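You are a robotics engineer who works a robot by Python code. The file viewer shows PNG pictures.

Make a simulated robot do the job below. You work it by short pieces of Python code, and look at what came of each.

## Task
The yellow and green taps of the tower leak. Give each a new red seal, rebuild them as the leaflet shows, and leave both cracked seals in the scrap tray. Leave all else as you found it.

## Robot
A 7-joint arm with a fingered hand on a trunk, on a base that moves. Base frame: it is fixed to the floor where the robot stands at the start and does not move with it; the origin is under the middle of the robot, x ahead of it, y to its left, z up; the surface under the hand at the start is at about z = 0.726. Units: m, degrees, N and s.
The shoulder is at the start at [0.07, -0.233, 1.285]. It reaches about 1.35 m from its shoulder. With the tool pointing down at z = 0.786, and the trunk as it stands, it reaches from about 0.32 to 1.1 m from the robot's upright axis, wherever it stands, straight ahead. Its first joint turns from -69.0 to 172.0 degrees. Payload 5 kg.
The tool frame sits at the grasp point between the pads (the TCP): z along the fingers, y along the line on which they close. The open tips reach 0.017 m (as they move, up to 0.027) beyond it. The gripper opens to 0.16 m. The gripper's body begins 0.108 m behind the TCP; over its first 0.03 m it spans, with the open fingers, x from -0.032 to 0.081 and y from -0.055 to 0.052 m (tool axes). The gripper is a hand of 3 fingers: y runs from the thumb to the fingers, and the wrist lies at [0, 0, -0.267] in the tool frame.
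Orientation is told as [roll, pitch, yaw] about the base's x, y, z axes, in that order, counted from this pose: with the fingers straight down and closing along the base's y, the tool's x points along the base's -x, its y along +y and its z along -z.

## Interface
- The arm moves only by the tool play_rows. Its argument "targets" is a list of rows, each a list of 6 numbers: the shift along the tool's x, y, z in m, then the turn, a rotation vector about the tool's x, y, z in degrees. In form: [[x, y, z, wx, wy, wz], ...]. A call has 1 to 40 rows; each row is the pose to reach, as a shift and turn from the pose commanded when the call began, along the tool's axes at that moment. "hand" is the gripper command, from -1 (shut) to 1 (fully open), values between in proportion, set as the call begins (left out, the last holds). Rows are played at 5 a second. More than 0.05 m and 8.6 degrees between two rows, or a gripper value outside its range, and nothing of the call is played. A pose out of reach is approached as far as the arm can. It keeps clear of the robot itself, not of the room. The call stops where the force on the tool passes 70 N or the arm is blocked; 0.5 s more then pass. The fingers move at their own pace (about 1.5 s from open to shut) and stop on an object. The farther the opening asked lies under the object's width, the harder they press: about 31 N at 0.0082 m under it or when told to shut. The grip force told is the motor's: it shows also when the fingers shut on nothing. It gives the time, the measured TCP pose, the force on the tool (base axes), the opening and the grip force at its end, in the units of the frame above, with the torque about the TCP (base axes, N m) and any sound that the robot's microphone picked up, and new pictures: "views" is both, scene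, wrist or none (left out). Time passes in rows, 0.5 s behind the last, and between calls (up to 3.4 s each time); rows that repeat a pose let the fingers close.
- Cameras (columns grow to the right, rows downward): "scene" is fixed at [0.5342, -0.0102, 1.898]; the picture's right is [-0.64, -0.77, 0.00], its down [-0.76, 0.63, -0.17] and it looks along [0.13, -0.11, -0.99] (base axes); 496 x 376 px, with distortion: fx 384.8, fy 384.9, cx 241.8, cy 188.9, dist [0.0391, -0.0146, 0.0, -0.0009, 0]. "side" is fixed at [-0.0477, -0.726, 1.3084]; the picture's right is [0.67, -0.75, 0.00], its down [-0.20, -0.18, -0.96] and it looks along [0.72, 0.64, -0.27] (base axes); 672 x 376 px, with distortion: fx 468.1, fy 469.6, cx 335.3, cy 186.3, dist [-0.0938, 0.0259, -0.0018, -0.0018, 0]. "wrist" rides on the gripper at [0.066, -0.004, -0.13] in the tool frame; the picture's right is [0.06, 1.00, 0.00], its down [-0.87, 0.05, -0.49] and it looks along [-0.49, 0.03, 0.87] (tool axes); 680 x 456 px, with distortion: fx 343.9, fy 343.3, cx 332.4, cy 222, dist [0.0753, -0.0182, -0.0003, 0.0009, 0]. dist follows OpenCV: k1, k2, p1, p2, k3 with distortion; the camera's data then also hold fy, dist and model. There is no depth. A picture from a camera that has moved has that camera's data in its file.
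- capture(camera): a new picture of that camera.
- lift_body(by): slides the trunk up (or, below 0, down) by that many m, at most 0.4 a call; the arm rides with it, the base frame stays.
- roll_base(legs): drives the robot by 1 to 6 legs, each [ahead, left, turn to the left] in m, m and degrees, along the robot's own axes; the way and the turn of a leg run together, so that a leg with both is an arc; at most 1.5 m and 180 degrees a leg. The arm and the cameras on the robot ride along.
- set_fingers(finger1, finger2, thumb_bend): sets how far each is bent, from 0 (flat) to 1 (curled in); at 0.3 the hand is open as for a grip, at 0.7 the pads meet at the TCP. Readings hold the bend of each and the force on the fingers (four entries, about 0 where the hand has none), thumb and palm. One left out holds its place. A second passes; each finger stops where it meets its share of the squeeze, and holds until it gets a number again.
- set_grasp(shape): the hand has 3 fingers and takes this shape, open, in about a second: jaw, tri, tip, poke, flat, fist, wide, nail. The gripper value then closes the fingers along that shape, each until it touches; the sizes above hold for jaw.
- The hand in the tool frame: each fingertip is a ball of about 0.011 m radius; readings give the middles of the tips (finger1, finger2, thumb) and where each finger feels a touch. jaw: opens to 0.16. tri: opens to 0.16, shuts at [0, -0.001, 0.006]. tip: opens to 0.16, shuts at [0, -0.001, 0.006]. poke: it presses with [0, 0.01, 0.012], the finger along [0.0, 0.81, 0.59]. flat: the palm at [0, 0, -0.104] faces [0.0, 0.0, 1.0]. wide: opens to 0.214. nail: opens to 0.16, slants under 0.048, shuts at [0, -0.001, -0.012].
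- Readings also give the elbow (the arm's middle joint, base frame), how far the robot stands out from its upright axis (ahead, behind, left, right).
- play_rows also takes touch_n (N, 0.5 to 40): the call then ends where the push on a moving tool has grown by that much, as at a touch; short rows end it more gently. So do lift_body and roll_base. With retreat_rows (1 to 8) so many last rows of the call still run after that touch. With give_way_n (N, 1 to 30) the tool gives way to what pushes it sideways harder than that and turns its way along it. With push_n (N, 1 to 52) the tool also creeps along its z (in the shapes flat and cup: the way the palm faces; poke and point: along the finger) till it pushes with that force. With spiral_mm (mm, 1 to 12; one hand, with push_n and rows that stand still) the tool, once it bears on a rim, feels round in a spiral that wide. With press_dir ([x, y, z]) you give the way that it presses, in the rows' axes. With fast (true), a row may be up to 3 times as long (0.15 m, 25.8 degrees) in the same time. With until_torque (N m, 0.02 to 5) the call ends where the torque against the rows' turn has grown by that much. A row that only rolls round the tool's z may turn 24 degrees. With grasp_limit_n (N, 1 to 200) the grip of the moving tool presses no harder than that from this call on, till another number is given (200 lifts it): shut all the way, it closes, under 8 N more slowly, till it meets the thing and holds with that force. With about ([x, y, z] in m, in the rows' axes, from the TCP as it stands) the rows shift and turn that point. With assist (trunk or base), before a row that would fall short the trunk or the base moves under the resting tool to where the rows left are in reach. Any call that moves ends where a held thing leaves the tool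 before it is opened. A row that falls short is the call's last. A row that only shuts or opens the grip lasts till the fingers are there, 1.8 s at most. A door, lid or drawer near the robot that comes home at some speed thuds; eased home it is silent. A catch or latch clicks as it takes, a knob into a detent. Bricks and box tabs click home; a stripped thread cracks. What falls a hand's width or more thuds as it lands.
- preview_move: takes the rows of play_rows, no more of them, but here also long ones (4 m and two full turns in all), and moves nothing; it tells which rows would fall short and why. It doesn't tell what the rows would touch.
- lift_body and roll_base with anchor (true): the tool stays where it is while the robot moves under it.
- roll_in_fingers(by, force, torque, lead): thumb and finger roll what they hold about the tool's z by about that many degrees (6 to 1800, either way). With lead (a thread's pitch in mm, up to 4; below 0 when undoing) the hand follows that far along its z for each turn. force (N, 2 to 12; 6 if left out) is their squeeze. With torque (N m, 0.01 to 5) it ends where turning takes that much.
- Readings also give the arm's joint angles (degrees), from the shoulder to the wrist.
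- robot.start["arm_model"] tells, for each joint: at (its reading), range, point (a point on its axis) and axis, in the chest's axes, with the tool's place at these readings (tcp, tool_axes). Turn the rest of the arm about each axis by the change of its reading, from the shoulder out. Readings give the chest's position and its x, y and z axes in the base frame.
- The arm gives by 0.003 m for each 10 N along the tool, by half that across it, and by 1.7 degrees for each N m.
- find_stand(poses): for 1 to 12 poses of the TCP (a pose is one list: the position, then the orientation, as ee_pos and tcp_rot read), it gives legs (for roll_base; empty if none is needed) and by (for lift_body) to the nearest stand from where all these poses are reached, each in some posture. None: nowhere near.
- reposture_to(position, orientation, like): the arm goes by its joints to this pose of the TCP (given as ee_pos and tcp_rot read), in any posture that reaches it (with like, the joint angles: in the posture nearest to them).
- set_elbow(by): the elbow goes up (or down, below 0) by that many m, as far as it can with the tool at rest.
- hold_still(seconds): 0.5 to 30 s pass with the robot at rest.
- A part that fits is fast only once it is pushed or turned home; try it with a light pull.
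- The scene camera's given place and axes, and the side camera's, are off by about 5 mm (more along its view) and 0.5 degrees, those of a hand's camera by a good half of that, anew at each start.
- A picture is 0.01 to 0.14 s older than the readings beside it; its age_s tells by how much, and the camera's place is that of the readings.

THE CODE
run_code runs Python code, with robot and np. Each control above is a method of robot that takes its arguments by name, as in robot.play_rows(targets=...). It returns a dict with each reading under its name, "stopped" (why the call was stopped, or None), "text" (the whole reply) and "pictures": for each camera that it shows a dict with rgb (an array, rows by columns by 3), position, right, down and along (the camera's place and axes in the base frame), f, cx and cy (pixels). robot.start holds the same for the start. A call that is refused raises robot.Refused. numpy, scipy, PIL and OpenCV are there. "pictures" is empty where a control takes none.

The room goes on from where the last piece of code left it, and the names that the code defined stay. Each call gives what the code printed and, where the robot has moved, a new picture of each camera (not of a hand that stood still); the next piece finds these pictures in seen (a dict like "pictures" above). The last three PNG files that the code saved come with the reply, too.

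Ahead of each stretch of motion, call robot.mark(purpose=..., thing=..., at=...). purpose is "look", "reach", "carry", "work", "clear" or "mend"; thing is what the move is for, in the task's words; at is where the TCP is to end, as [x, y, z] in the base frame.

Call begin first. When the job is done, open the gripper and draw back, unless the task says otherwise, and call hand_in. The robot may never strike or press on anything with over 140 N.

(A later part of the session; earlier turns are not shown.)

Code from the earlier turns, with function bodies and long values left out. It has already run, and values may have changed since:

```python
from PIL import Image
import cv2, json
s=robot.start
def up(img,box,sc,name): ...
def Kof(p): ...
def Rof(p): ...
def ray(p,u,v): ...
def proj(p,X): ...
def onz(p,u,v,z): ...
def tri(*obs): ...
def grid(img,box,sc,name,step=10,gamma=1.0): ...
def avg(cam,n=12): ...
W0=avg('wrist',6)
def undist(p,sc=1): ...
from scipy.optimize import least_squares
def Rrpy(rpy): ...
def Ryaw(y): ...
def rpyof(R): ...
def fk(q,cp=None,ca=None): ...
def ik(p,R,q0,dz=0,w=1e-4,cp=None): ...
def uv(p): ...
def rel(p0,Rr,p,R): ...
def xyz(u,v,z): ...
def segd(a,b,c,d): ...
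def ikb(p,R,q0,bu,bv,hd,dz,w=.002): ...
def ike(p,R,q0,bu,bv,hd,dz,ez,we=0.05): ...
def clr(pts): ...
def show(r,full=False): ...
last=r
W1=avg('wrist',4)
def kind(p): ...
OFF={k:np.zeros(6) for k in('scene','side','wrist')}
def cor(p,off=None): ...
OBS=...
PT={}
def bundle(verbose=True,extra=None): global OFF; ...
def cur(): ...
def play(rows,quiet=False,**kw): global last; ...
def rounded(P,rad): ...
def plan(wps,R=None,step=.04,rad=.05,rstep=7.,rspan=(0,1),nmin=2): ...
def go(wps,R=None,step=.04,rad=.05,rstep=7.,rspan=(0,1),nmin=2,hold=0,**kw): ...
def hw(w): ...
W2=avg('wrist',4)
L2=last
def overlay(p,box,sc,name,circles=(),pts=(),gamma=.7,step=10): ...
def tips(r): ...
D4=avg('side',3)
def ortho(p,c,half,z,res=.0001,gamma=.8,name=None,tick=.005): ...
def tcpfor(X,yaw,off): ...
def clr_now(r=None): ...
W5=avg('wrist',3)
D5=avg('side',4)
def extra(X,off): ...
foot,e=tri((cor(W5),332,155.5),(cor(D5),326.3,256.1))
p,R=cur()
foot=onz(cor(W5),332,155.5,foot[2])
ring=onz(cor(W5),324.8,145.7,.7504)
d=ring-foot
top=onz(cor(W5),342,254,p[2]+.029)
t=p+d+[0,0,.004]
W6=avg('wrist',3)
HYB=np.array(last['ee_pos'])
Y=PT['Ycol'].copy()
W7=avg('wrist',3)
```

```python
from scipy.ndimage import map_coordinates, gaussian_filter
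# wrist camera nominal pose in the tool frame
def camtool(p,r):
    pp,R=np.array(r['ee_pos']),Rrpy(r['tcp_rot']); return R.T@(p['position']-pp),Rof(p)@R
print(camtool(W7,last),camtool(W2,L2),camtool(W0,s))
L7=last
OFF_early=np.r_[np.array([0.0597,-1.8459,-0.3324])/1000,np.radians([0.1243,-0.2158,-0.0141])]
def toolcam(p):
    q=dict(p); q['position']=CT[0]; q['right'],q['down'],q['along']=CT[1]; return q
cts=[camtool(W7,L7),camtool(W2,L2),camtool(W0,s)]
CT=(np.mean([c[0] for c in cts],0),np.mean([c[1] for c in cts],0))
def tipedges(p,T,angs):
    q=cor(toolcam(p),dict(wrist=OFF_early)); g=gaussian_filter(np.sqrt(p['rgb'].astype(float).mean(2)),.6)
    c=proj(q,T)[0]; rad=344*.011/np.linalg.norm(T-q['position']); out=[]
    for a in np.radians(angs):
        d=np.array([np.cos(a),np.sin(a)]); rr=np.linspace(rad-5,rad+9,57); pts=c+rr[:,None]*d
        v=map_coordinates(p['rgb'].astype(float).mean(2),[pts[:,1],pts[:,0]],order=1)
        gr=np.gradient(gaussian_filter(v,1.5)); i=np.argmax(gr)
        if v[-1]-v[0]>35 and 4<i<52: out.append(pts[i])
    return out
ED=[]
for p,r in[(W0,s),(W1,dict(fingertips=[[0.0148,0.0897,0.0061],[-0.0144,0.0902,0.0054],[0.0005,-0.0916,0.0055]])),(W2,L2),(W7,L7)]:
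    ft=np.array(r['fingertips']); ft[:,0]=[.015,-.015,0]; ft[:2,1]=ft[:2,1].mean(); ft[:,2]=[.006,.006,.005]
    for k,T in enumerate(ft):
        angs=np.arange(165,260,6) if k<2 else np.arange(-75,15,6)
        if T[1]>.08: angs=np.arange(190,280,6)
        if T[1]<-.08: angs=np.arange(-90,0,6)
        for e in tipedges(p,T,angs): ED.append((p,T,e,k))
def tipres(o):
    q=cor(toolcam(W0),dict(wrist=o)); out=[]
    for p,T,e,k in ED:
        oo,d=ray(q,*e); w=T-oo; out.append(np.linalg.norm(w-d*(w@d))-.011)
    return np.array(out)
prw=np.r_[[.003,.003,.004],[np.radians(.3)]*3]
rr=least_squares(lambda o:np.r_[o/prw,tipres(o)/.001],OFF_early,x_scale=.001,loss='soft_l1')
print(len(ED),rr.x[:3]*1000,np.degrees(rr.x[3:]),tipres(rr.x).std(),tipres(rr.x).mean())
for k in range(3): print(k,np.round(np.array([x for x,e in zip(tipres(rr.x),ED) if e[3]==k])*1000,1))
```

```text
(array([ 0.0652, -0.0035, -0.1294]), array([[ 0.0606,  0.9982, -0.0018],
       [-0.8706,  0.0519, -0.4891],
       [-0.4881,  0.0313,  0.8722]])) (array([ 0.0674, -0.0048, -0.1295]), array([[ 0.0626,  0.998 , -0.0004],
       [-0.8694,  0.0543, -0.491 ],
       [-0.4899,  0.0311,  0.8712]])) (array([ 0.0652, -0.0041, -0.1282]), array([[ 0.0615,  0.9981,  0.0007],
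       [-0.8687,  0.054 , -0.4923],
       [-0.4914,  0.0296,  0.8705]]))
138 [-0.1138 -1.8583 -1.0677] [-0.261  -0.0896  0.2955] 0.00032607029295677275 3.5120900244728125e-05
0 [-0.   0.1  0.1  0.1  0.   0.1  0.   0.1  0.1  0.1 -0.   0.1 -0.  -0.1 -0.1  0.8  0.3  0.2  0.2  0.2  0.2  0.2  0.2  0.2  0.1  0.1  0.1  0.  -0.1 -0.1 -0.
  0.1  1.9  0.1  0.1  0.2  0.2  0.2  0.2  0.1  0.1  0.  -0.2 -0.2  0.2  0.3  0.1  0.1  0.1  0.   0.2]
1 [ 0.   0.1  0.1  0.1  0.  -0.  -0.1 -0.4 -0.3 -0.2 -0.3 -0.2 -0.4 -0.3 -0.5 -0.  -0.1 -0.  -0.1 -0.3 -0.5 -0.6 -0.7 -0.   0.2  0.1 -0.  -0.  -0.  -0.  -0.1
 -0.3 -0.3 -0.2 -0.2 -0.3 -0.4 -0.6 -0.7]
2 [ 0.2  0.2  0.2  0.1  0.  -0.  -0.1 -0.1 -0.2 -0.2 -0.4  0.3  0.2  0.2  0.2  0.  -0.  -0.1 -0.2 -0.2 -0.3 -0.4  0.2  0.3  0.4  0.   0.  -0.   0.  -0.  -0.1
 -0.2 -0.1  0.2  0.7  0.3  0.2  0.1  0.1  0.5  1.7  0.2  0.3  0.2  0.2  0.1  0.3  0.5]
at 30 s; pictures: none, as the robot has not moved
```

```python
CT=(np.array([.066,-.004,-.1295]),CT[1])
OBS['Ycol'].append((W7,324.6,169.6)); OBS['Ystem']=[(W7,322.7,190.2),(D4,355.1,177.3)]
def bundle2(verbose=True):
    global OFF
    names=list(OBS); X0=[PT[n] if n in PT else tri(*[(cor(p),a,b) for p,a,b in OBS[n]])[0] for n in names]
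    wp=[];[wp.append(p) for n in names for p,a,b in OBS[n] if kind(p)=='wrist' and not any(p is w for w in wp)]
    x0=np.r_[OFF['scene'],OFF['side'],OFF['wrist'],np.zeros(6*len(wp)),np.ravel(X0)]; m=18+6*len(wp)
    pr=np.r_[[.005,.005,.008],[np.radians(.5)]*3,[.005,.005,.008],[np.radians(.5)]*3,prw,np.tile([.001]*3+[np.radians(.1)]*3,len(wp))]
    Te=np.array([e[1] for e in ED]); En=cv2.undistortPoints(np.array([[e[2]] for e in ED]),Kof(W0),np.array(W0['dist']))[:,0]; En=np.c_[En,np.ones(len(En))]; En/=np.linalg.norm(En,axis=1)[:,None]
    def f(x):
        off=dict(scene=x[:6],side=x[6:12],wrist=x[12:18]); res=[x[:m]/pr]; cache={}
        for i,p in enumerate(wp): cache[id(p)]=cor(p,dict(wrist=x[12:18]+x[18+6*i:24+6*i]))
        X=dict(zip(names,x[m:].reshape(-1,3)))
        for n in names:
            for p,a,b in OBS[n]:
                if id(p) not in cache: cache[id(p)]=cor(p,off)
                res.append((proj(cache[id(p)],X[n])[0]-[a,b])/.4)
        q=cor(toolcam(W0),off); d=En@Rof(q); w=Te-q['position']
        res.append((np.linalg.norm(w-d*(w*d).sum(1)[:,None],axis=1)-.011)/.001)
        res.append(extra(X,off)); res.append((X['Ystem']-X['Ycol'])[:2]/.0003)
        return np.concatenate(res)
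    r=least_squares(f,x0,x_scale=.001,loss='soft_l1',f_scale=2,max_nfev=25);x=r.x
    OFF=dict(scene=x[:6],side=x[6:12],wrist=x[12:18])
    for n,X in zip(names,x[m:].reshape(-1,3)): PT[n]=X
    if verbose:
        for k,o in OFF.items(): print(k,o[:3]*1000,np.degrees(o[3:]))
        for i in range(len(wp)): print(np.round(x[18+6*i:21+6*i]*1000,1),np.round(np.degrees(x[21+6*i:24+6*i]),2))
        for n in names: print(n,PT[n],uv(PT[n]))
bundle2()
def TC(): return cor(toolcam(W0))
def intool(a,b,z): return onz(TC(),a,b,z)
p,R=cur()
print('collar in tool',intool(324.6,169.6,p[2]-PT['Ycol'][2]),'stem',intool(322.7,190.2,p[2]-PT['Ystem'][2]),R.T@(PT['Ycol']-p))
```

```text
scene [ 1.1099 -0.5376  0.3288] [0.0895 0.1569 0.2033]
side [ 2.547   1.2813 -1.4524] [-0.0072 -0.1242 -0.0595]
wrist [-0.814  -3.0471 -0.3893] [ 0.1285 -0.2802  0.2074]
[ 0.9 -0.1 -1.1] [-0.03 -0.05 -0.04]
[0.6 0.7 0.2] [ 0.03 -0.05 -0.05]
[0.3 0.1 0.4] [ 0.09  0.04 -0.03]
[-0.2  0.8  0.2] [0.03 0.02 0.01]
[-0.1 -0.7  0.6] [-0.05 -0.02 -0.  ]
Ytop [ 0.5998 -0.2009  1.1694] [0.6033 0.1901 1.1694]
Ptop [ 0.53   -0.2989  1.169 ] [0.6044 0.0697 1.169 ]
Gtop [ 0.4602 -0.3969  1.1689] [ 0.6056 -0.0506  1.1689]
Ycol [ 0.5995 -0.2009  1.0598] [0.6031 0.1898 1.0598]
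Pcol [ 0.5302 -0.299   1.0606] [0.6046 0.0698 1.0606]
Gcol [ 0.4603 -0.3969  1.0612] [ 0.6056 -0.0505  1.0612]
seal1 [ 0.7901 -0.0931  0.7412] [0.6939 0.3891 0.7412]
seal2 [ 0.6989 -0.001   0.7411] [0.566  0.41   0.7411]
ring1 [ 0.7176 -0.0701  0.747 ] [0.6218 0.3651 0.747 ]
ring2 [ 0.7665 -0.001   0.747 ] [0.6207 0.4497 0.747 ]
ring3 [0.8153 0.0682 0.747 ] [0.6196 0.5344 0.747 ]
bFR [ 0.5608 -0.0188  0.7337] [0.4647 0.3144 0.7337]
bFL [0.7153 0.2007 0.7337] [0.4607 0.5828 0.7337]
bBL [0.9808 0.0108 0.7337] [0.7871 0.5852 0.7337]
peg2 [ 0.8194 -0.0388  0.7447] [0.6858 0.4502 0.7447]
peg3 [0.8693 0.0315 0.7446] [0.6847 0.5365 0.7446]
peg1 [ 0.7704 -0.1081  0.747 ] [0.6869 0.3654 0.747 ]
Ystem [ 0.5993 -0.2011  1.0867] [0.603  0.1896 1.0867]
collar in tool [-0.0001 -0.0042  0.0521] stem [-0.0004 -0.0046  0.0252] [-0.0015 -0.0038  0.0522]
at 30 s; pictures: none, as the robot has not moved
```

```python
def shift(d,step=.02,**kw):
    d=np.array(d,float); n=max(2,int(np.ceil(np.linalg.norm(d)/step))); f=np.sin(np.linspace(0,np.pi/2,n+2)[1:])**1.0
    return play([np.r_[d*t,0,0,0] for t in f],**kw)
def grip(h,lim=None,**kw):
    k=dict(hand=h); 
    if lim: k['grasp_limit_n']=lim
    r=play([[0]*6],**k,**kw); print('   ',r['finger forces'],r['fingertips']); return r
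r=play([[0,-.004,.012,0,0,0],[0,-.0052,.03,0,0,0],[0,-.0052,.047,0,0,0],[0,-.0052,.058,0,0,0],[0,-.0052,.062,0,0,0]])
r=grip(-1,30)
```

```text
stopped: None | time: 31.3 | ee_pos: [0.5989, -0.1994, 1.0523] | tcp_rot: [-0.2, 0.0, -110.2] | contact_force: [-0.3, 0.1, -0.5] | torque: [0.05, -0.01, -0.02] | gripper_width: 0.0562 | finger_force: 0.1 | joint angles: [101.2, 13.5, -112.4, 112.1, -67.9, 2.9, 157.6] | elbow: [0.2921, -0.4495, 1.5735]
    joints allow a turn about the tool's z of: [10.0, -340.0]
stopped: None | time: 32.8 | ee_pos: [0.599, -0.199, 1.0518] | tcp_rot: [-0.3, -0.1, -110.2] | contact_force: [-2.0, 0.6, -0.1] | torque: [0.01, -0.02, 0.01] | gripper_width: 0.0322 | finger_force: 20.7 | joint angles: [101.2, 13.5, -112.4, 112.1, -67.9, 2.9, 157.6] | elbow: [0.2948, -0.4468, 1.5771]
    mean force: [-0.06, -0.12, 0.04] / touch: [[0.0117, 0.0191, 0.0062], [-0.0105, 0.0199, 0.006], [0.0002, -0.0172, 0.0032]] / joints allow a turn about the tool's z of: [10.0, -340.0]
    [5.3, 6.0, 0.0, 0.1, 13.7, 0.0] [[0.0146, 0.026, 0.006], [-0.0141, 0.0268, 0.0061], [0.0005, -0.0274, 0.0048]]
at 33 s; pictures: scene, wrist, side
```

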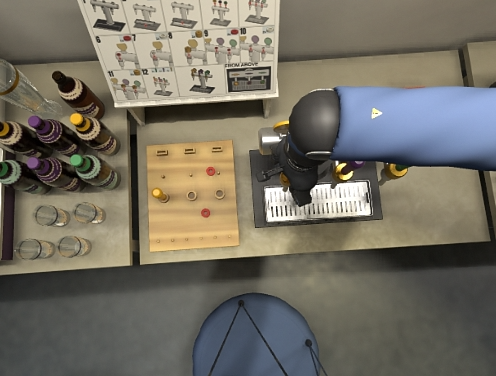

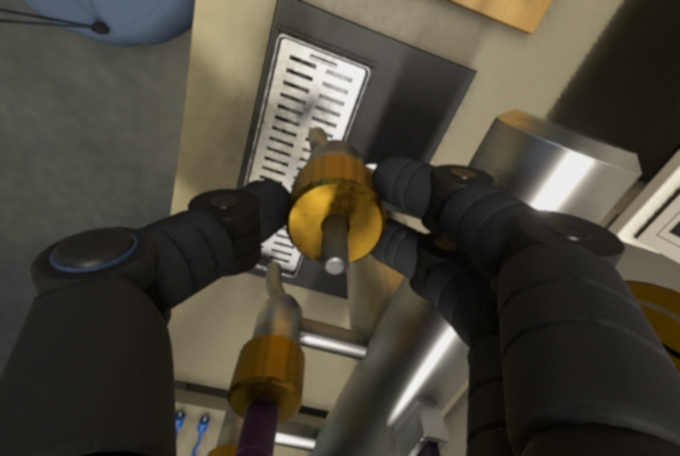

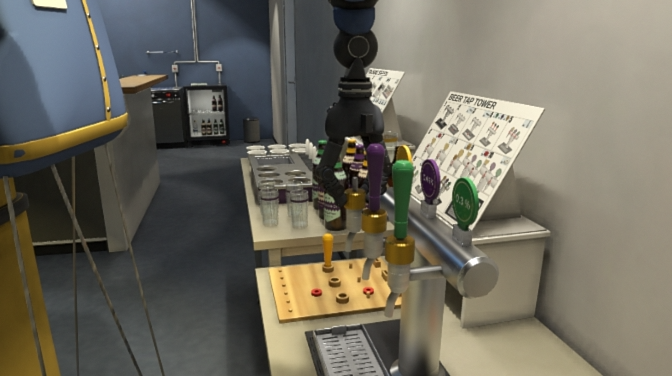

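```python
W8=avg('wrist',3);D8=avg('side',4);CY0=last
print(intool(336,219,-.008),intool(335,266,-.035))
robot.mark(purpose='work',thing='yellow tap collar',at=[0.599,-0.2,1.055])
AB=[0,0.0025,0]
r=play([[0,0,-.001*a/90,0,0,-a] for a in (5,12,24,40,56,72,90)],about=AB,until_torque=1.0); print(r['finger forces'],r['fingertips'])
W9=avg('wrist',3);D9=avg('side',4)
a=np.hstack([W8['rgb'][120:300,260:410],W9['rgb'][120:300,260:410]]); Image.fromarray((255*(a/255.)**.7).astype(np.uint8)).resize((1500,900),Image.BICUBIC).save('a.png')
```

```text
[ 0.0023  0.0013 -0.008 ] [-0.0009  0.0008 -0.035 ]
stopped: None | time: 34.7 | ee_pos: [0.6005, -0.2028, 1.0515] | tcp_rot: [0.1, 0.3, -19.6] | contact_force: [-3.5, -4.1, 1.2] | torque: [-0.03, 0.0, -0.09] | gripper_width: 0.0319 | finger_force: 30.2 | joint angles: [107.6, 10.3, -121.0, 112.3, -58.4, 6.3, 68.8] | elbow: [0.3109, -0.4262, 1.6335]
    touch: [[0.0113, 0.0191, 0.0054], [-0.0111, 0.0189, 0.0066], [0.001, -0.018, 0.0035]] / joints allow a turn about the tool's z of: [110.0, -250.0]
[13.5, 14.5, 0.0, 0.1, 30.8, 0.0] [[0.0145, 0.0248, 0.006], [-0.0142, 0.0258, 0.0058], [0.0007, -0.0259, 0.0043]]
at 35 s; pictures: scene, wrist, side, a.png
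```

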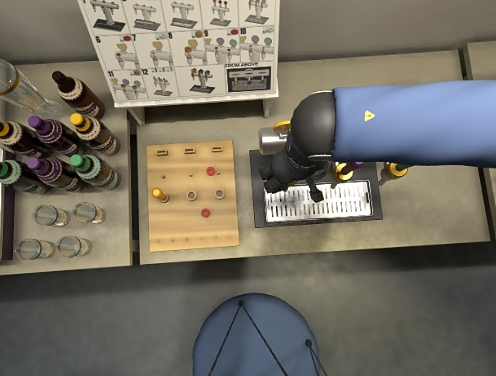

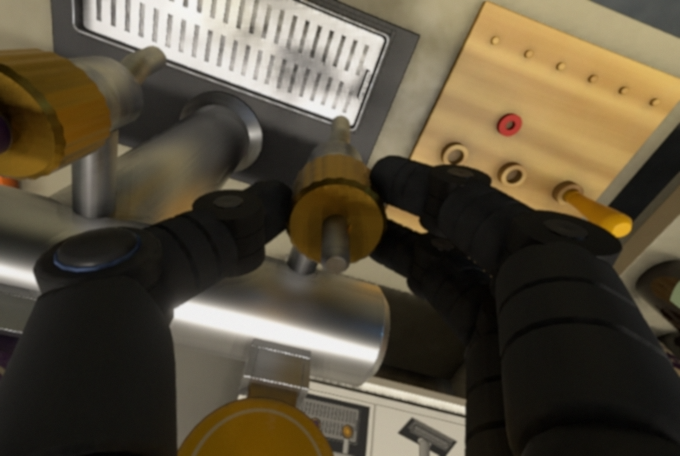

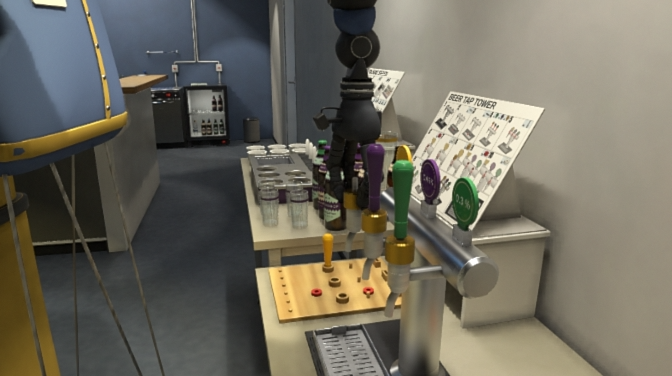

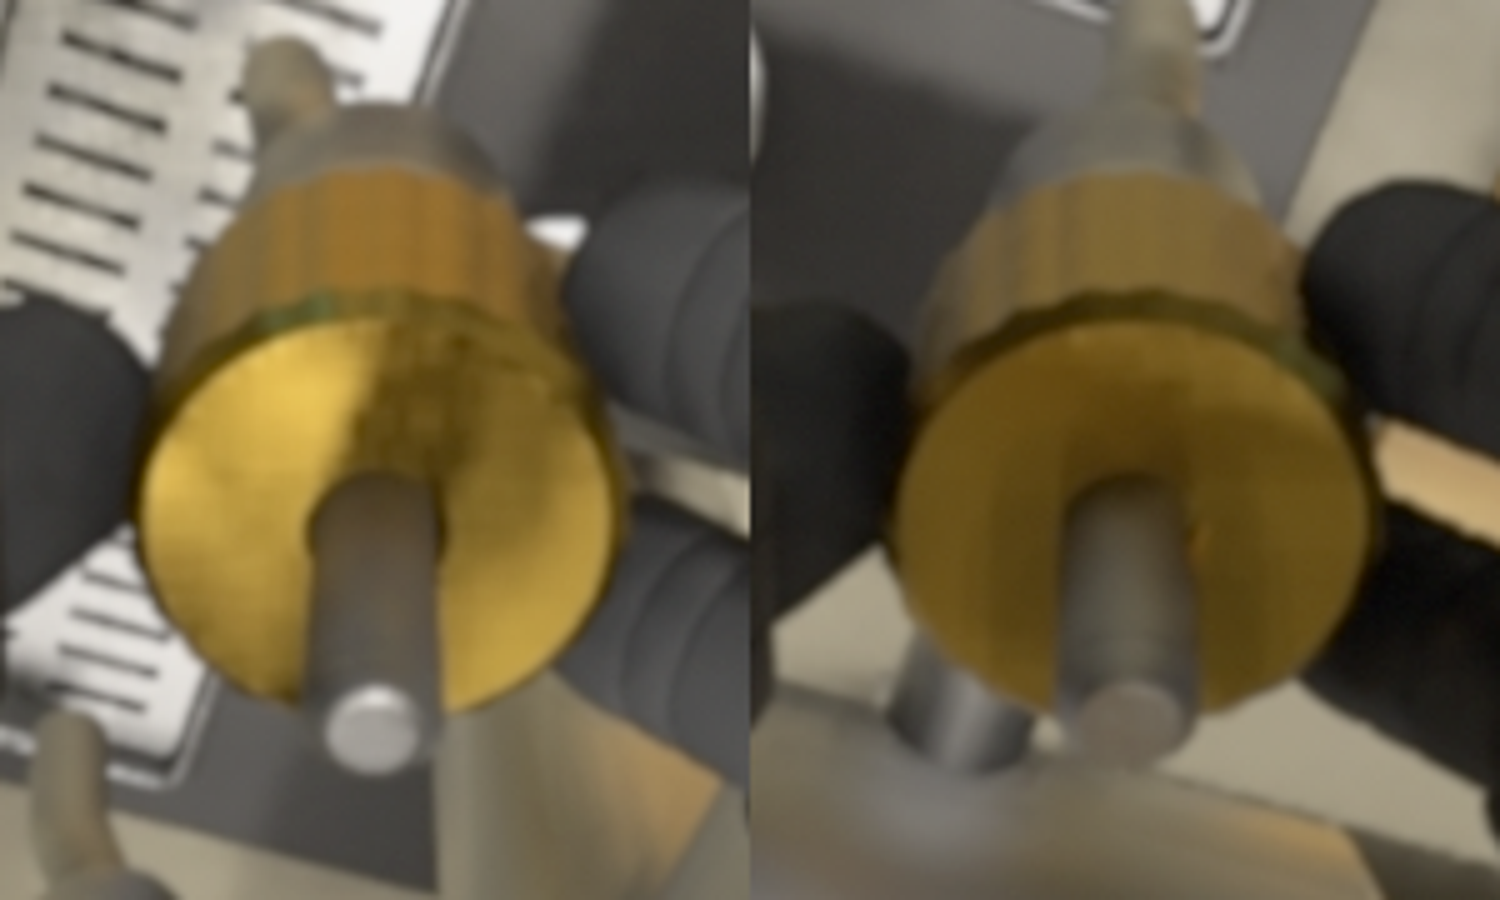

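```python
AB=[-0.0004,0.002,0]
rows=[[.0004*min(1,a/30),-.001*min(1,a/30),-.002*a/140,0,0,-a] for a in (10,30,50,70,90,110,128,140)]
r=play(rows+[rows[-1]]*2,about=AB,until_torque=0.8); print(r['finger forces'],r['fingertips'])
W10=avg('wrist',3)
a=np.hstack([W9['rgb'][120:300,260:410],W10['rgb'][120:300,260:410]]); Image.fromarray((255*(a/255.)**.7).astype(np.uint8)).resize((1500,900),Image.BICUBIC).save('a.png')
```

```text
stopped: None | time: 36.8 | ee_pos: [0.6021, -0.1995, 1.052] | tcp_rot: [0.1, -0.5, 120.3] | contact_force: [2.9, 2.7, 0.3] | torque: [0.01, 0.0, -0.02] | gripper_width: 0.0316 | finger_force: 30.1 | joint angles: [114.4, 5.6, -129.7, 112.9, -47.4, 9.6, -67.6] | elbow: [0.3313, -0.3831, 1.6931]
    mean force: [1.82, 2.06, 0.38] / touch: [[0.0119, 0.0194, 0.006], [-0.011, 0.0183, 0.0063], [-0.0002, -0.0178, 0.0042]] / joints allow a turn about the tool's z of: [250.0, -110.0]
[14.1, 14.9, 0.0, 0.0, 29.5, 0.1] [[0.0145, 0.0248, 0.006], [-0.0142, 0.0258, 0.0058], [0.0007, -0.0259, 0.0043]]
at 37 s; pictures: scene, wrist, side, a.png
```

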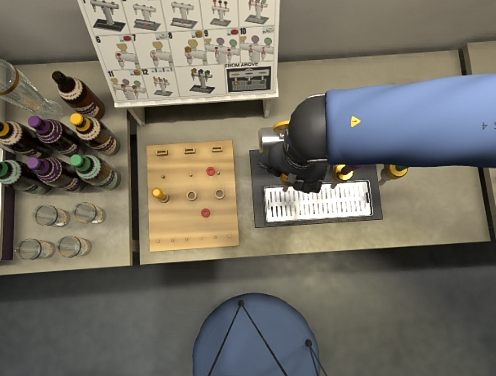

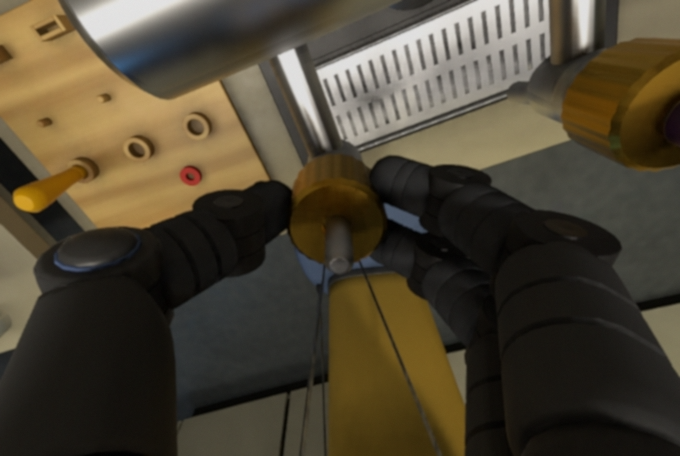

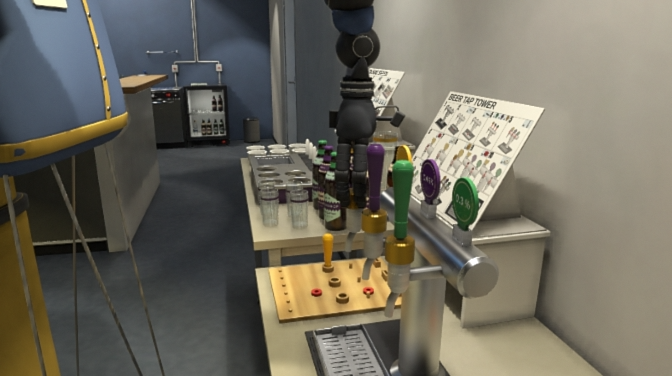

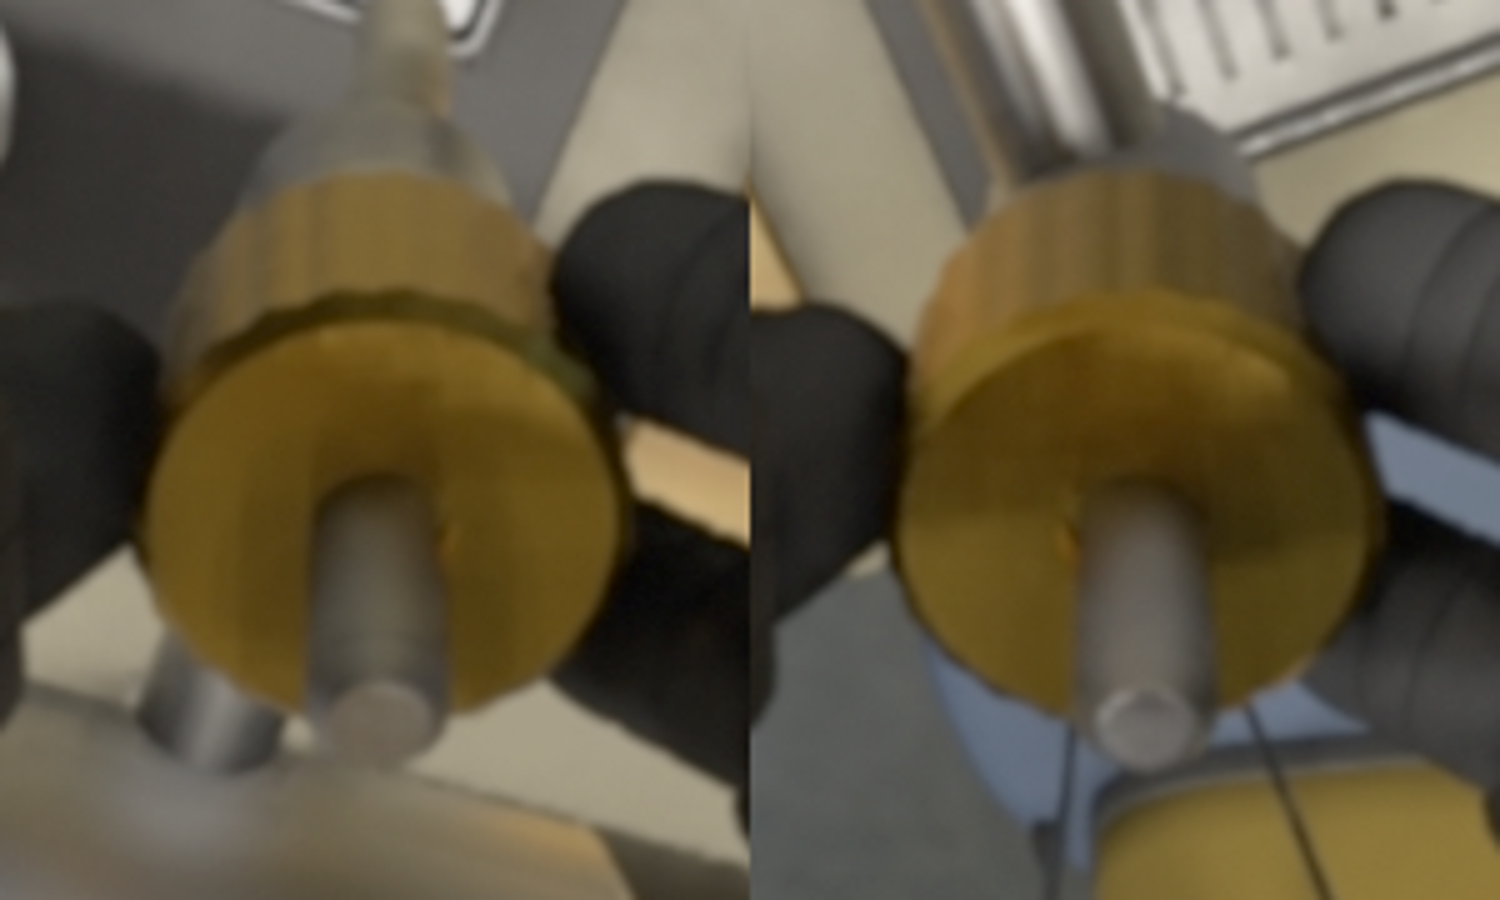

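```python
r=play([[0,-.0005,-z,0,0,0] for z in (.002,.004,.006,.008,.011,.014)],touch_n=5); print(r['finger forces'],r['fingertips'])
W11=avg('wrist',3)
a=np.hstack([W10['rgb'][120:300,260:410],W11['rgb'][120:300,260:410]]); Image.fromarray((255*(a/255.)**.7).astype(np.uint8)).resize((1000,600),Image.BICUBIC).save('a.png')
```

```text
stopped: stopped in row 3: the force on the tool changed by as much as was asked; the commanded pose now lies on the row's line, as far along as the tool got | time: 37.8 | ee_pos: [0.6022, -0.1994, 1.052] | tcp_rot: [0.1, -0.4, 120.0] | contact_force: [1.4, 1.2, -0.4] | torque: [-0.01, 0.05, 0.0] | gripper_width: 0.0315 | finger_force: 29.9 | joint angles: [114.3, 5.6, -129.6, 112.9, -47.6, 9.6, -67.5] | elbow: [0.3294, -0.3823, 1.689]
    touch: [[0.0118, 0.0188, 0.0062], [-0.0115, 0.0195, 0.0066], [0.0001, -0.0181, 0.0036]] / joints allow a turn about the tool's z of: [250.0, -110.0]
[14.4, 14.9, 0.0, 0.1, 28.6, 0.0] [[0.0145, 0.0248, 0.006], [-0.0142, 0.0258, 0.0058], [0.0007, -0.0259, 0.0043]]
at 38 s; pictures: scene, wrist, side, a.png
```

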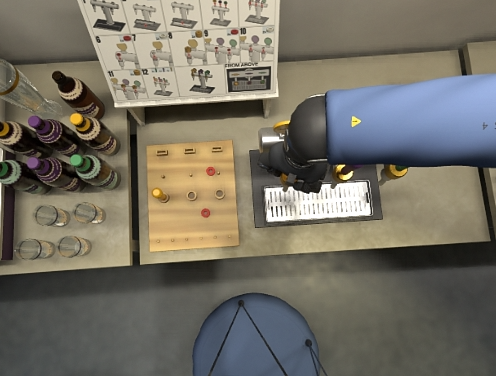

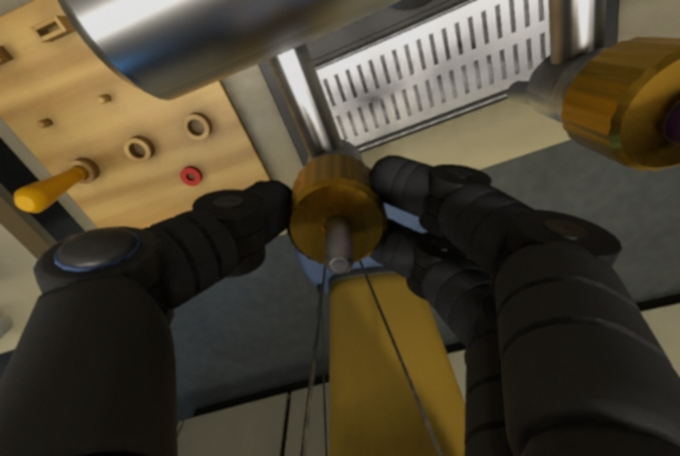

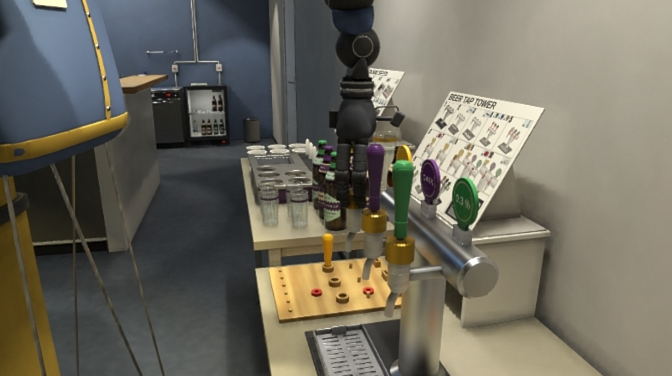

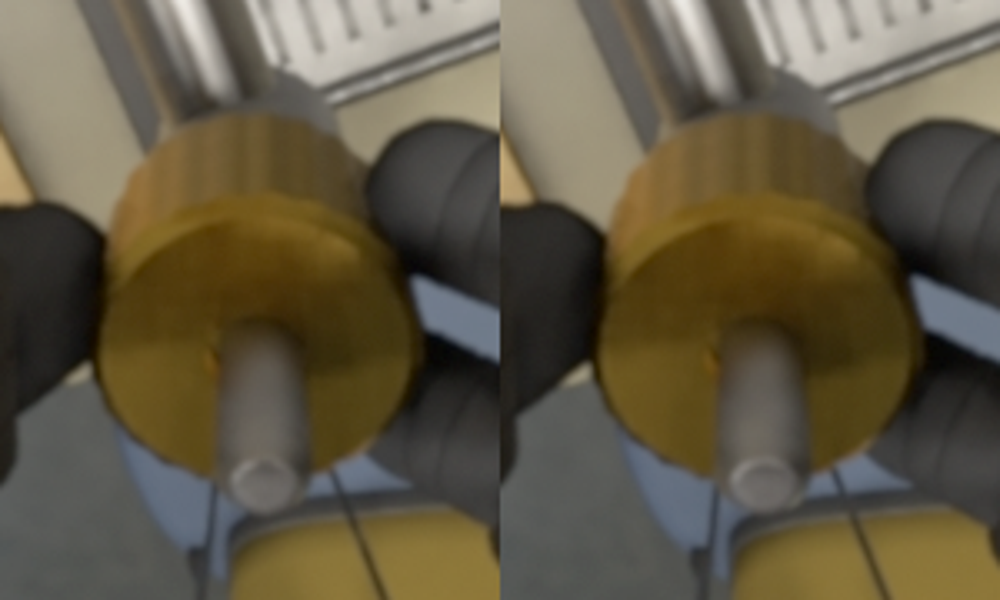

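```python
rows=[[0,0,-.001-.002*a/100,0,0,-a] for a in (10,30,50,70,88,100)]
r=play(rows+[rows[-1]]*2,about=AB,until_torque=0.8); print(r['finger forces'],r['fingertips'])
W12=avg('wrist',3);D12=avg('side',4)
a=np.hstack([W11['rgb'][120:300,260:410],W12['rgb'][120:300,260:410]]); Image.fromarray((255*(a/255.)**.7).astype(np.uint8)).resize((1000,600),Image.BICUBIC).save('a.png')
a=np.hstack([D8['rgb'][160:240,330:385],D12['rgb'][160:240,330:385]]); Image.fromarray((255*(a/255.)**.7).astype(np.uint8)).resize((1100,800),Image.BICUBIC).save('b.png')
```

```text
stopped: None | time: 39.5 | ee_pos: [0.5994, -0.1986, 1.0532] | tcp_rot: [-0.2, -0.2, -139.7] | contact_force: [-1.2, 3.3, -7.3] | torque: [-0.07, -0.05, -0.04] | gripper_width: 0.031 | finger_force: 29.8 | joint angles: [118.3, 2.3, -134.9, 113.8, -40.8, 10.9, -165.1] | elbow: [0.3444, -0.3498, 1.7249]
    mean force: [-1.78, 3.6, -6.66] / touch: [[0.012, 0.0181, 0.006], [-0.0112, 0.0186, 0.0065], [0.0005, -0.018, 0.0046]] / joints allow a turn about the tool's z of: [340.0, -10.0]
[14.0, 14.8, 0.1, 0.0, 29.1, 0.0] [[0.0145, 0.0248, 0.006], [-0.0142, 0.0258, 0.0058], [0.0007, -0.0259, 0.0043]]
at 40 s; pictures: scene, wrist, side, a.png, b.png
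```

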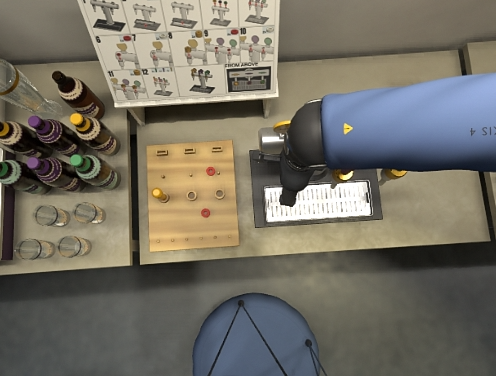

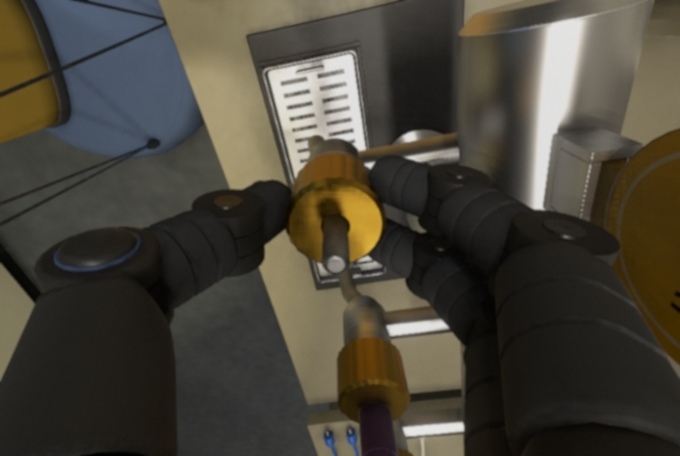

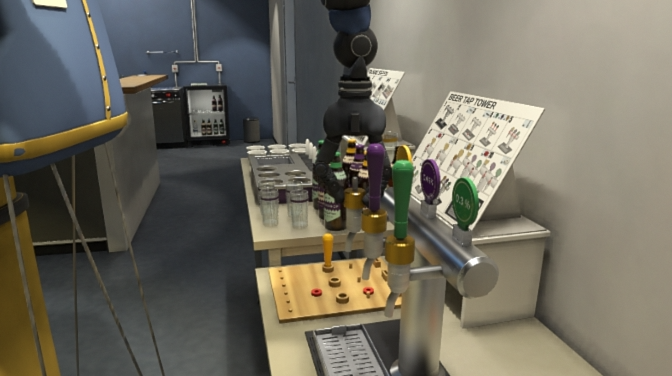

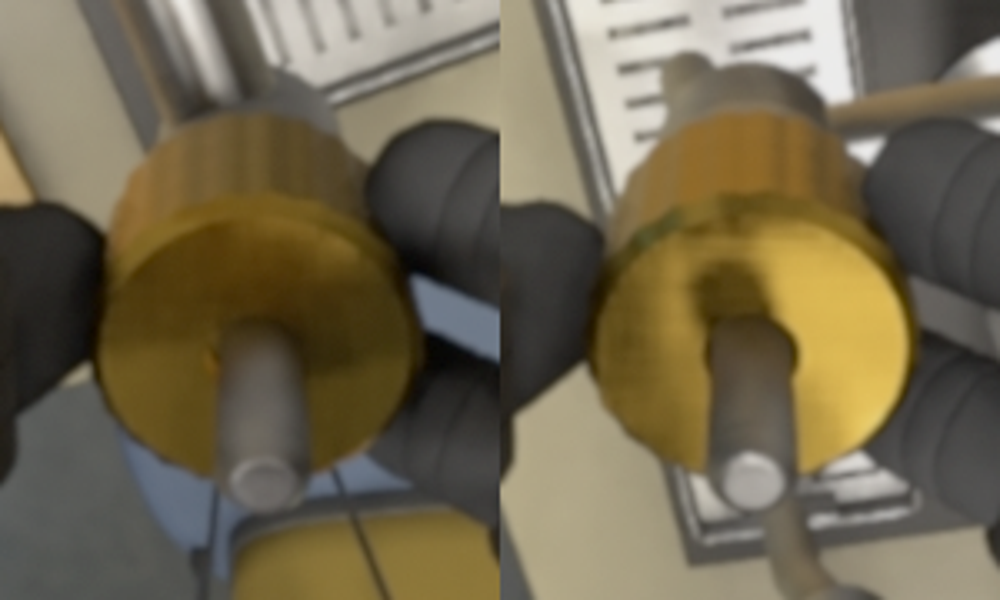

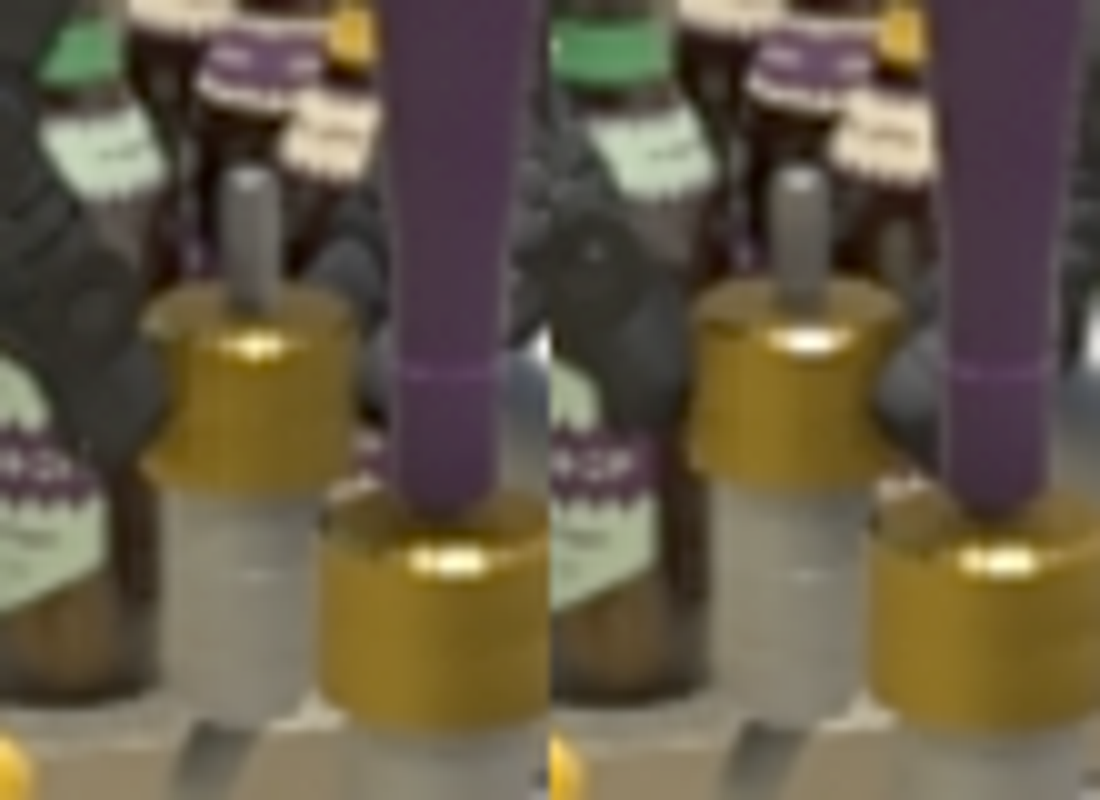

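```python
r=play([[0,0,.0015,0,0,0]]*2,hand=hw(.05),quiet=True); show(r)
def turnrows(total,dz=0,step=23,d0=(0,0,0)):
    n=int(np.ceil(abs(total)/step)); w=np.array([.45]+[1]*(n-1)+[.6]); f=np.cumsum(w)/w.sum()
    if abs(total)/w.sum()>23.9: w=np.r_[w[:1],1,w[1:]]; f=np.cumsum(w)/w.sum()
    return [[d0[0]*min(1,t*4),d0[1]*min(1,t*4),d0[2]*min(1,t*4)+dz*t,0,0,total*t] for t in f]
r=play(turnrows(330),about=AB)
D13=avg('side',4);W13=avg('wrist',3)
a=np.hstack([D8['rgb'][160:240,330:385],D13['rgb'][160:240,330:385]]); Image.fromarray((255*(a/255.)**.7).astype(np.uint8)).resize((1100,800),Image.BICUBIC).save('b.png')
a=np.hstack([W8['rgb'][120:300,260:410],W13['rgb'][120:300,260:410]]); Image.fromarray((255*(a/255.)**.7).astype(np.uint8)).resize((1000,600),Image.BICUBIC).save('a.png')
```

```text
stopped: None | time: 41.0 | ee_pos: [0.5982, -0.1996, 1.0547] | tcp_rot: [-0.2, -0.2, -140.0] | contact_force: [0.1, -0.2, 0.8] | torque: [0.0, 0.02, 0.0] | gripper_width: 0.0511 | finger_force: 0.1 | joint angles: [118.3, 2.3, -134.9, 113.8, -40.8, 10.9, -165.0] | elbow: [0.347, -0.3519, 1.7264]
    joints allow a turn about the tool's z of: [340.0, -10.0]
stopped: None | time: 44.9 | ee_pos: [0.5983, -0.2018, 1.0528] | tcp_rot: [-0.3, 0.2, -110.0] | contact_force: [-0.1, 0.0, -0.6] | torque: [0.01, -0.02, 0.02] | gripper_width: 0.0512 | finger_force: 0.0 | joint angles: [100.4, 14.0, -111.1, 111.8, -69.3, 2.8, 156.8] | elbow: [0.2911, -0.4486, 1.5645]
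    joints allow a turn about the tool's z of: [10.0, -340.0]
at 45 s; pictures: scene, wrist, side, b.png, a.png
```

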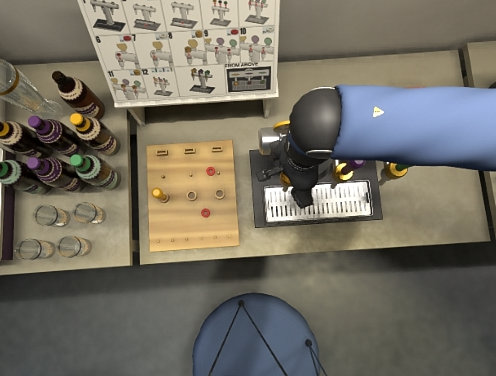

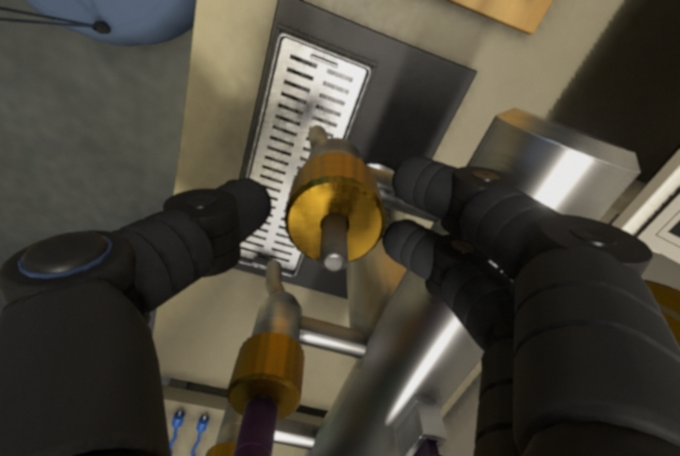

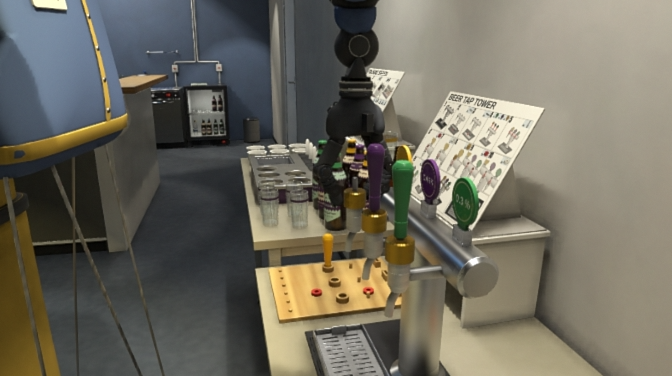

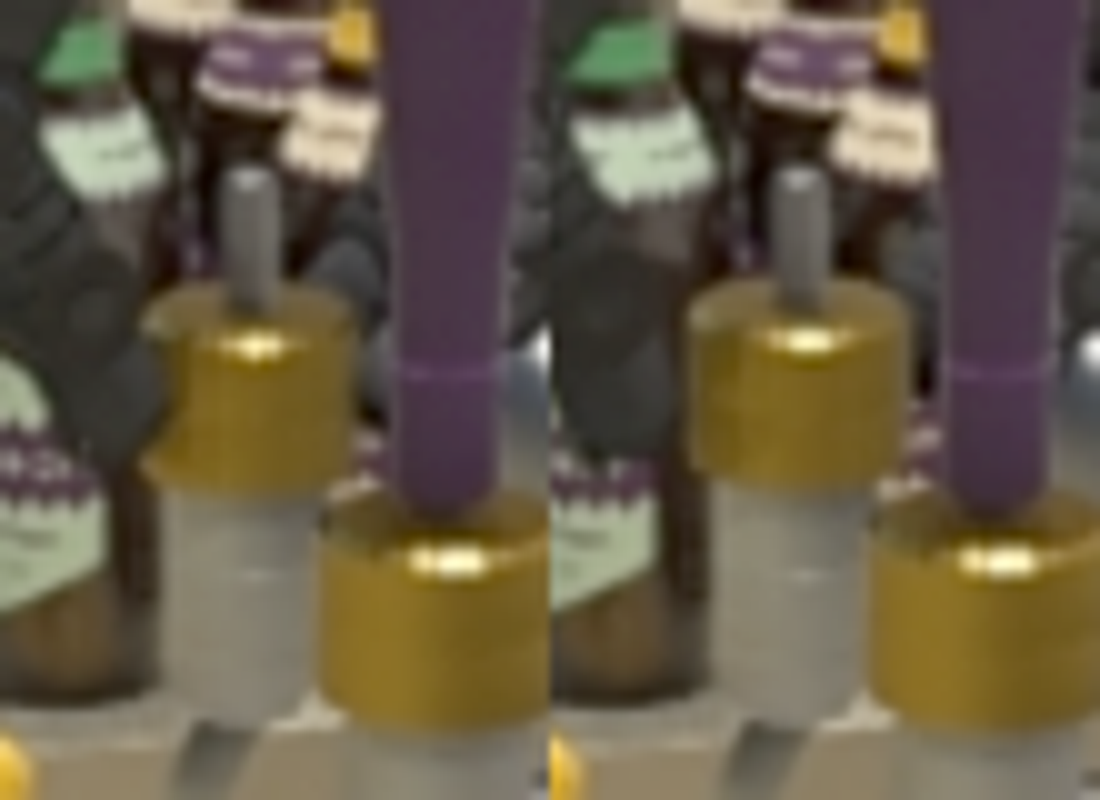

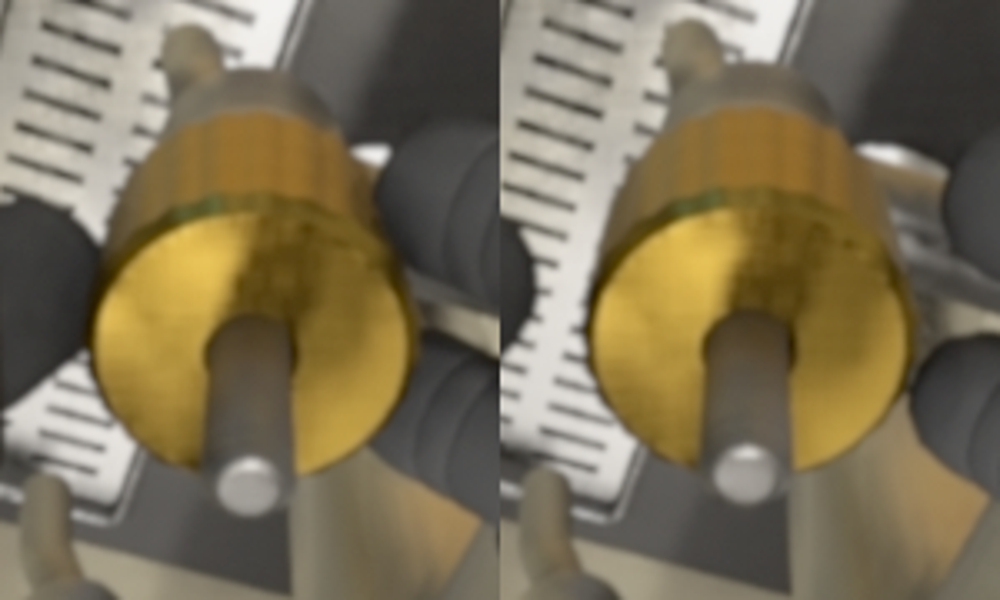

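```python
r=play([[0.0005,-0.0003,0,0,0,0]]*4,hand=-1,grasp_limit_n=25)
rows=turnrows(-165,dz=-.0008,d0=(0,0,-.0015))
r=play(rows+[rows[-1]]*2,about=AB,until_torque=.8); print(r['finger forces'])
```

```text
stopped: None | time: 47.2 | ee_pos: [0.5988, -0.2005, 1.0528] | tcp_rot: [-0.4, 0.3, -109.7] | contact_force: [-2.5, 2.6, -0.3] | torque: [0.0, 0.0, 0.0] | gripper_width: 0.031 | finger_force: 25.3 | joint angles: [100.3, 14.0, -111.0, 111.8, -69.3, 2.9, 156.7] | elbow: [0.2926, -0.4498, 1.5667]
    mean force: [-0.73, 0.48, 0.1] / touch: [[0.0113, 0.0175, 0.0064], [-0.0108, 0.0179, 0.0064], [0.0002, -0.0184, 0.0035]] / joints allow a turn about the tool's z of: [10.0, -340.0]
stopped: None | time: 49.6 | ee_pos: [0.6005, -0.2014, 1.0545] | tcp_rot: [0.4, 0.0, 55.7] | contact_force: [1.5, 5.7, -4.8] | torque: [-0.02, 0.05, -0.05] | gripper_width: 0.0301 | finger_force: 24.7 | joint angles: [112.0, 7.9, -125.9, 112.8, -52.3, 8.6, -4.5] | elbow: [0.3237, -0.4003, 1.6672]
    mean force: [1.35, 5.18, -5.35] / touch: [[0.0116, 0.0198, 0.007], [-0.0114, 0.0188, 0.007], [0.0, -0.0186, 0.0049]] / joints allow a turn about the tool's z of: [180.0, -170.0]
[11.6, 12.9, 0.1, 0.1, 20.6, 0.1]
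at 50 s; pictures: scene, wrist, side
```

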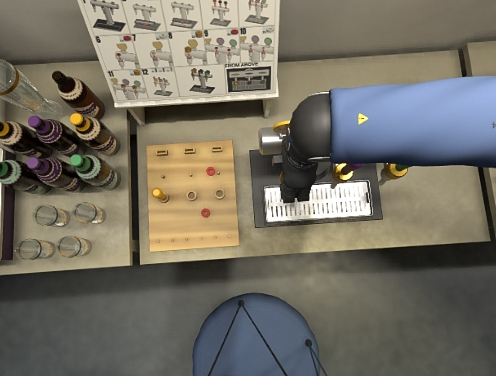

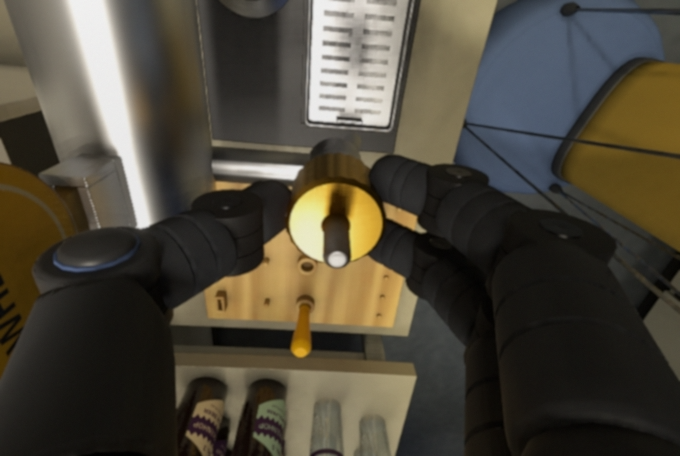

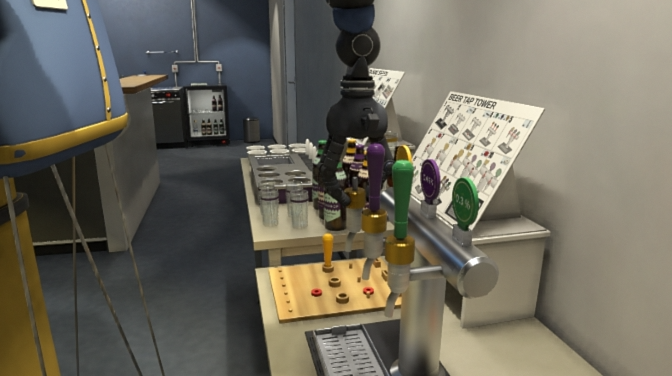

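```python
rows=turnrows(-165,dz=-.0007,d0=(-.0006,.0002,0))
r=play(rows+[rows[-1]]*2,about=AB,until_torque=.8); print(r['finger forces'])
D14=avg('side',4)
a=np.hstack([D13['rgb'][160:240,330:385],D14['rgb'][160:240,330:385]]); Image.fromarray((255*(a/255.)**.7).astype(np.uint8)).resize((1100,800),Image.BICUBIC).save('b.png')
```

```text
stopped: None | time: 51.8 | ee_pos: [0.6, -0.1995, 1.0553] | tcp_rot: [0.0, 0.2, -139.7] | contact_force: [-1.3, 2.9, -4.9] | torque: [0.01, -0.04, -0.04] | gripper_width: 0.03 | finger_force: 24.7 | joint angles: [120.9, -0.1, -138.3, 114.3, -35.7, 11.7, -163.6] | elbow: [0.3547, -0.3306, 1.7475]
    mean force: [-1.76, 4.27, -3.39] / touch: [[0.0116, 0.0186, 0.0073], [-0.0116, 0.0197, 0.0058], [0.0005, -0.0179, 0.005]] / joints allow a turn about the tool's z of: [340.0, -10.0]
[11.4, 11.8, 0.0, 0.0, 24.1, 0.0]
at 52 s; pictures: scene, wrist, side, b.png
```

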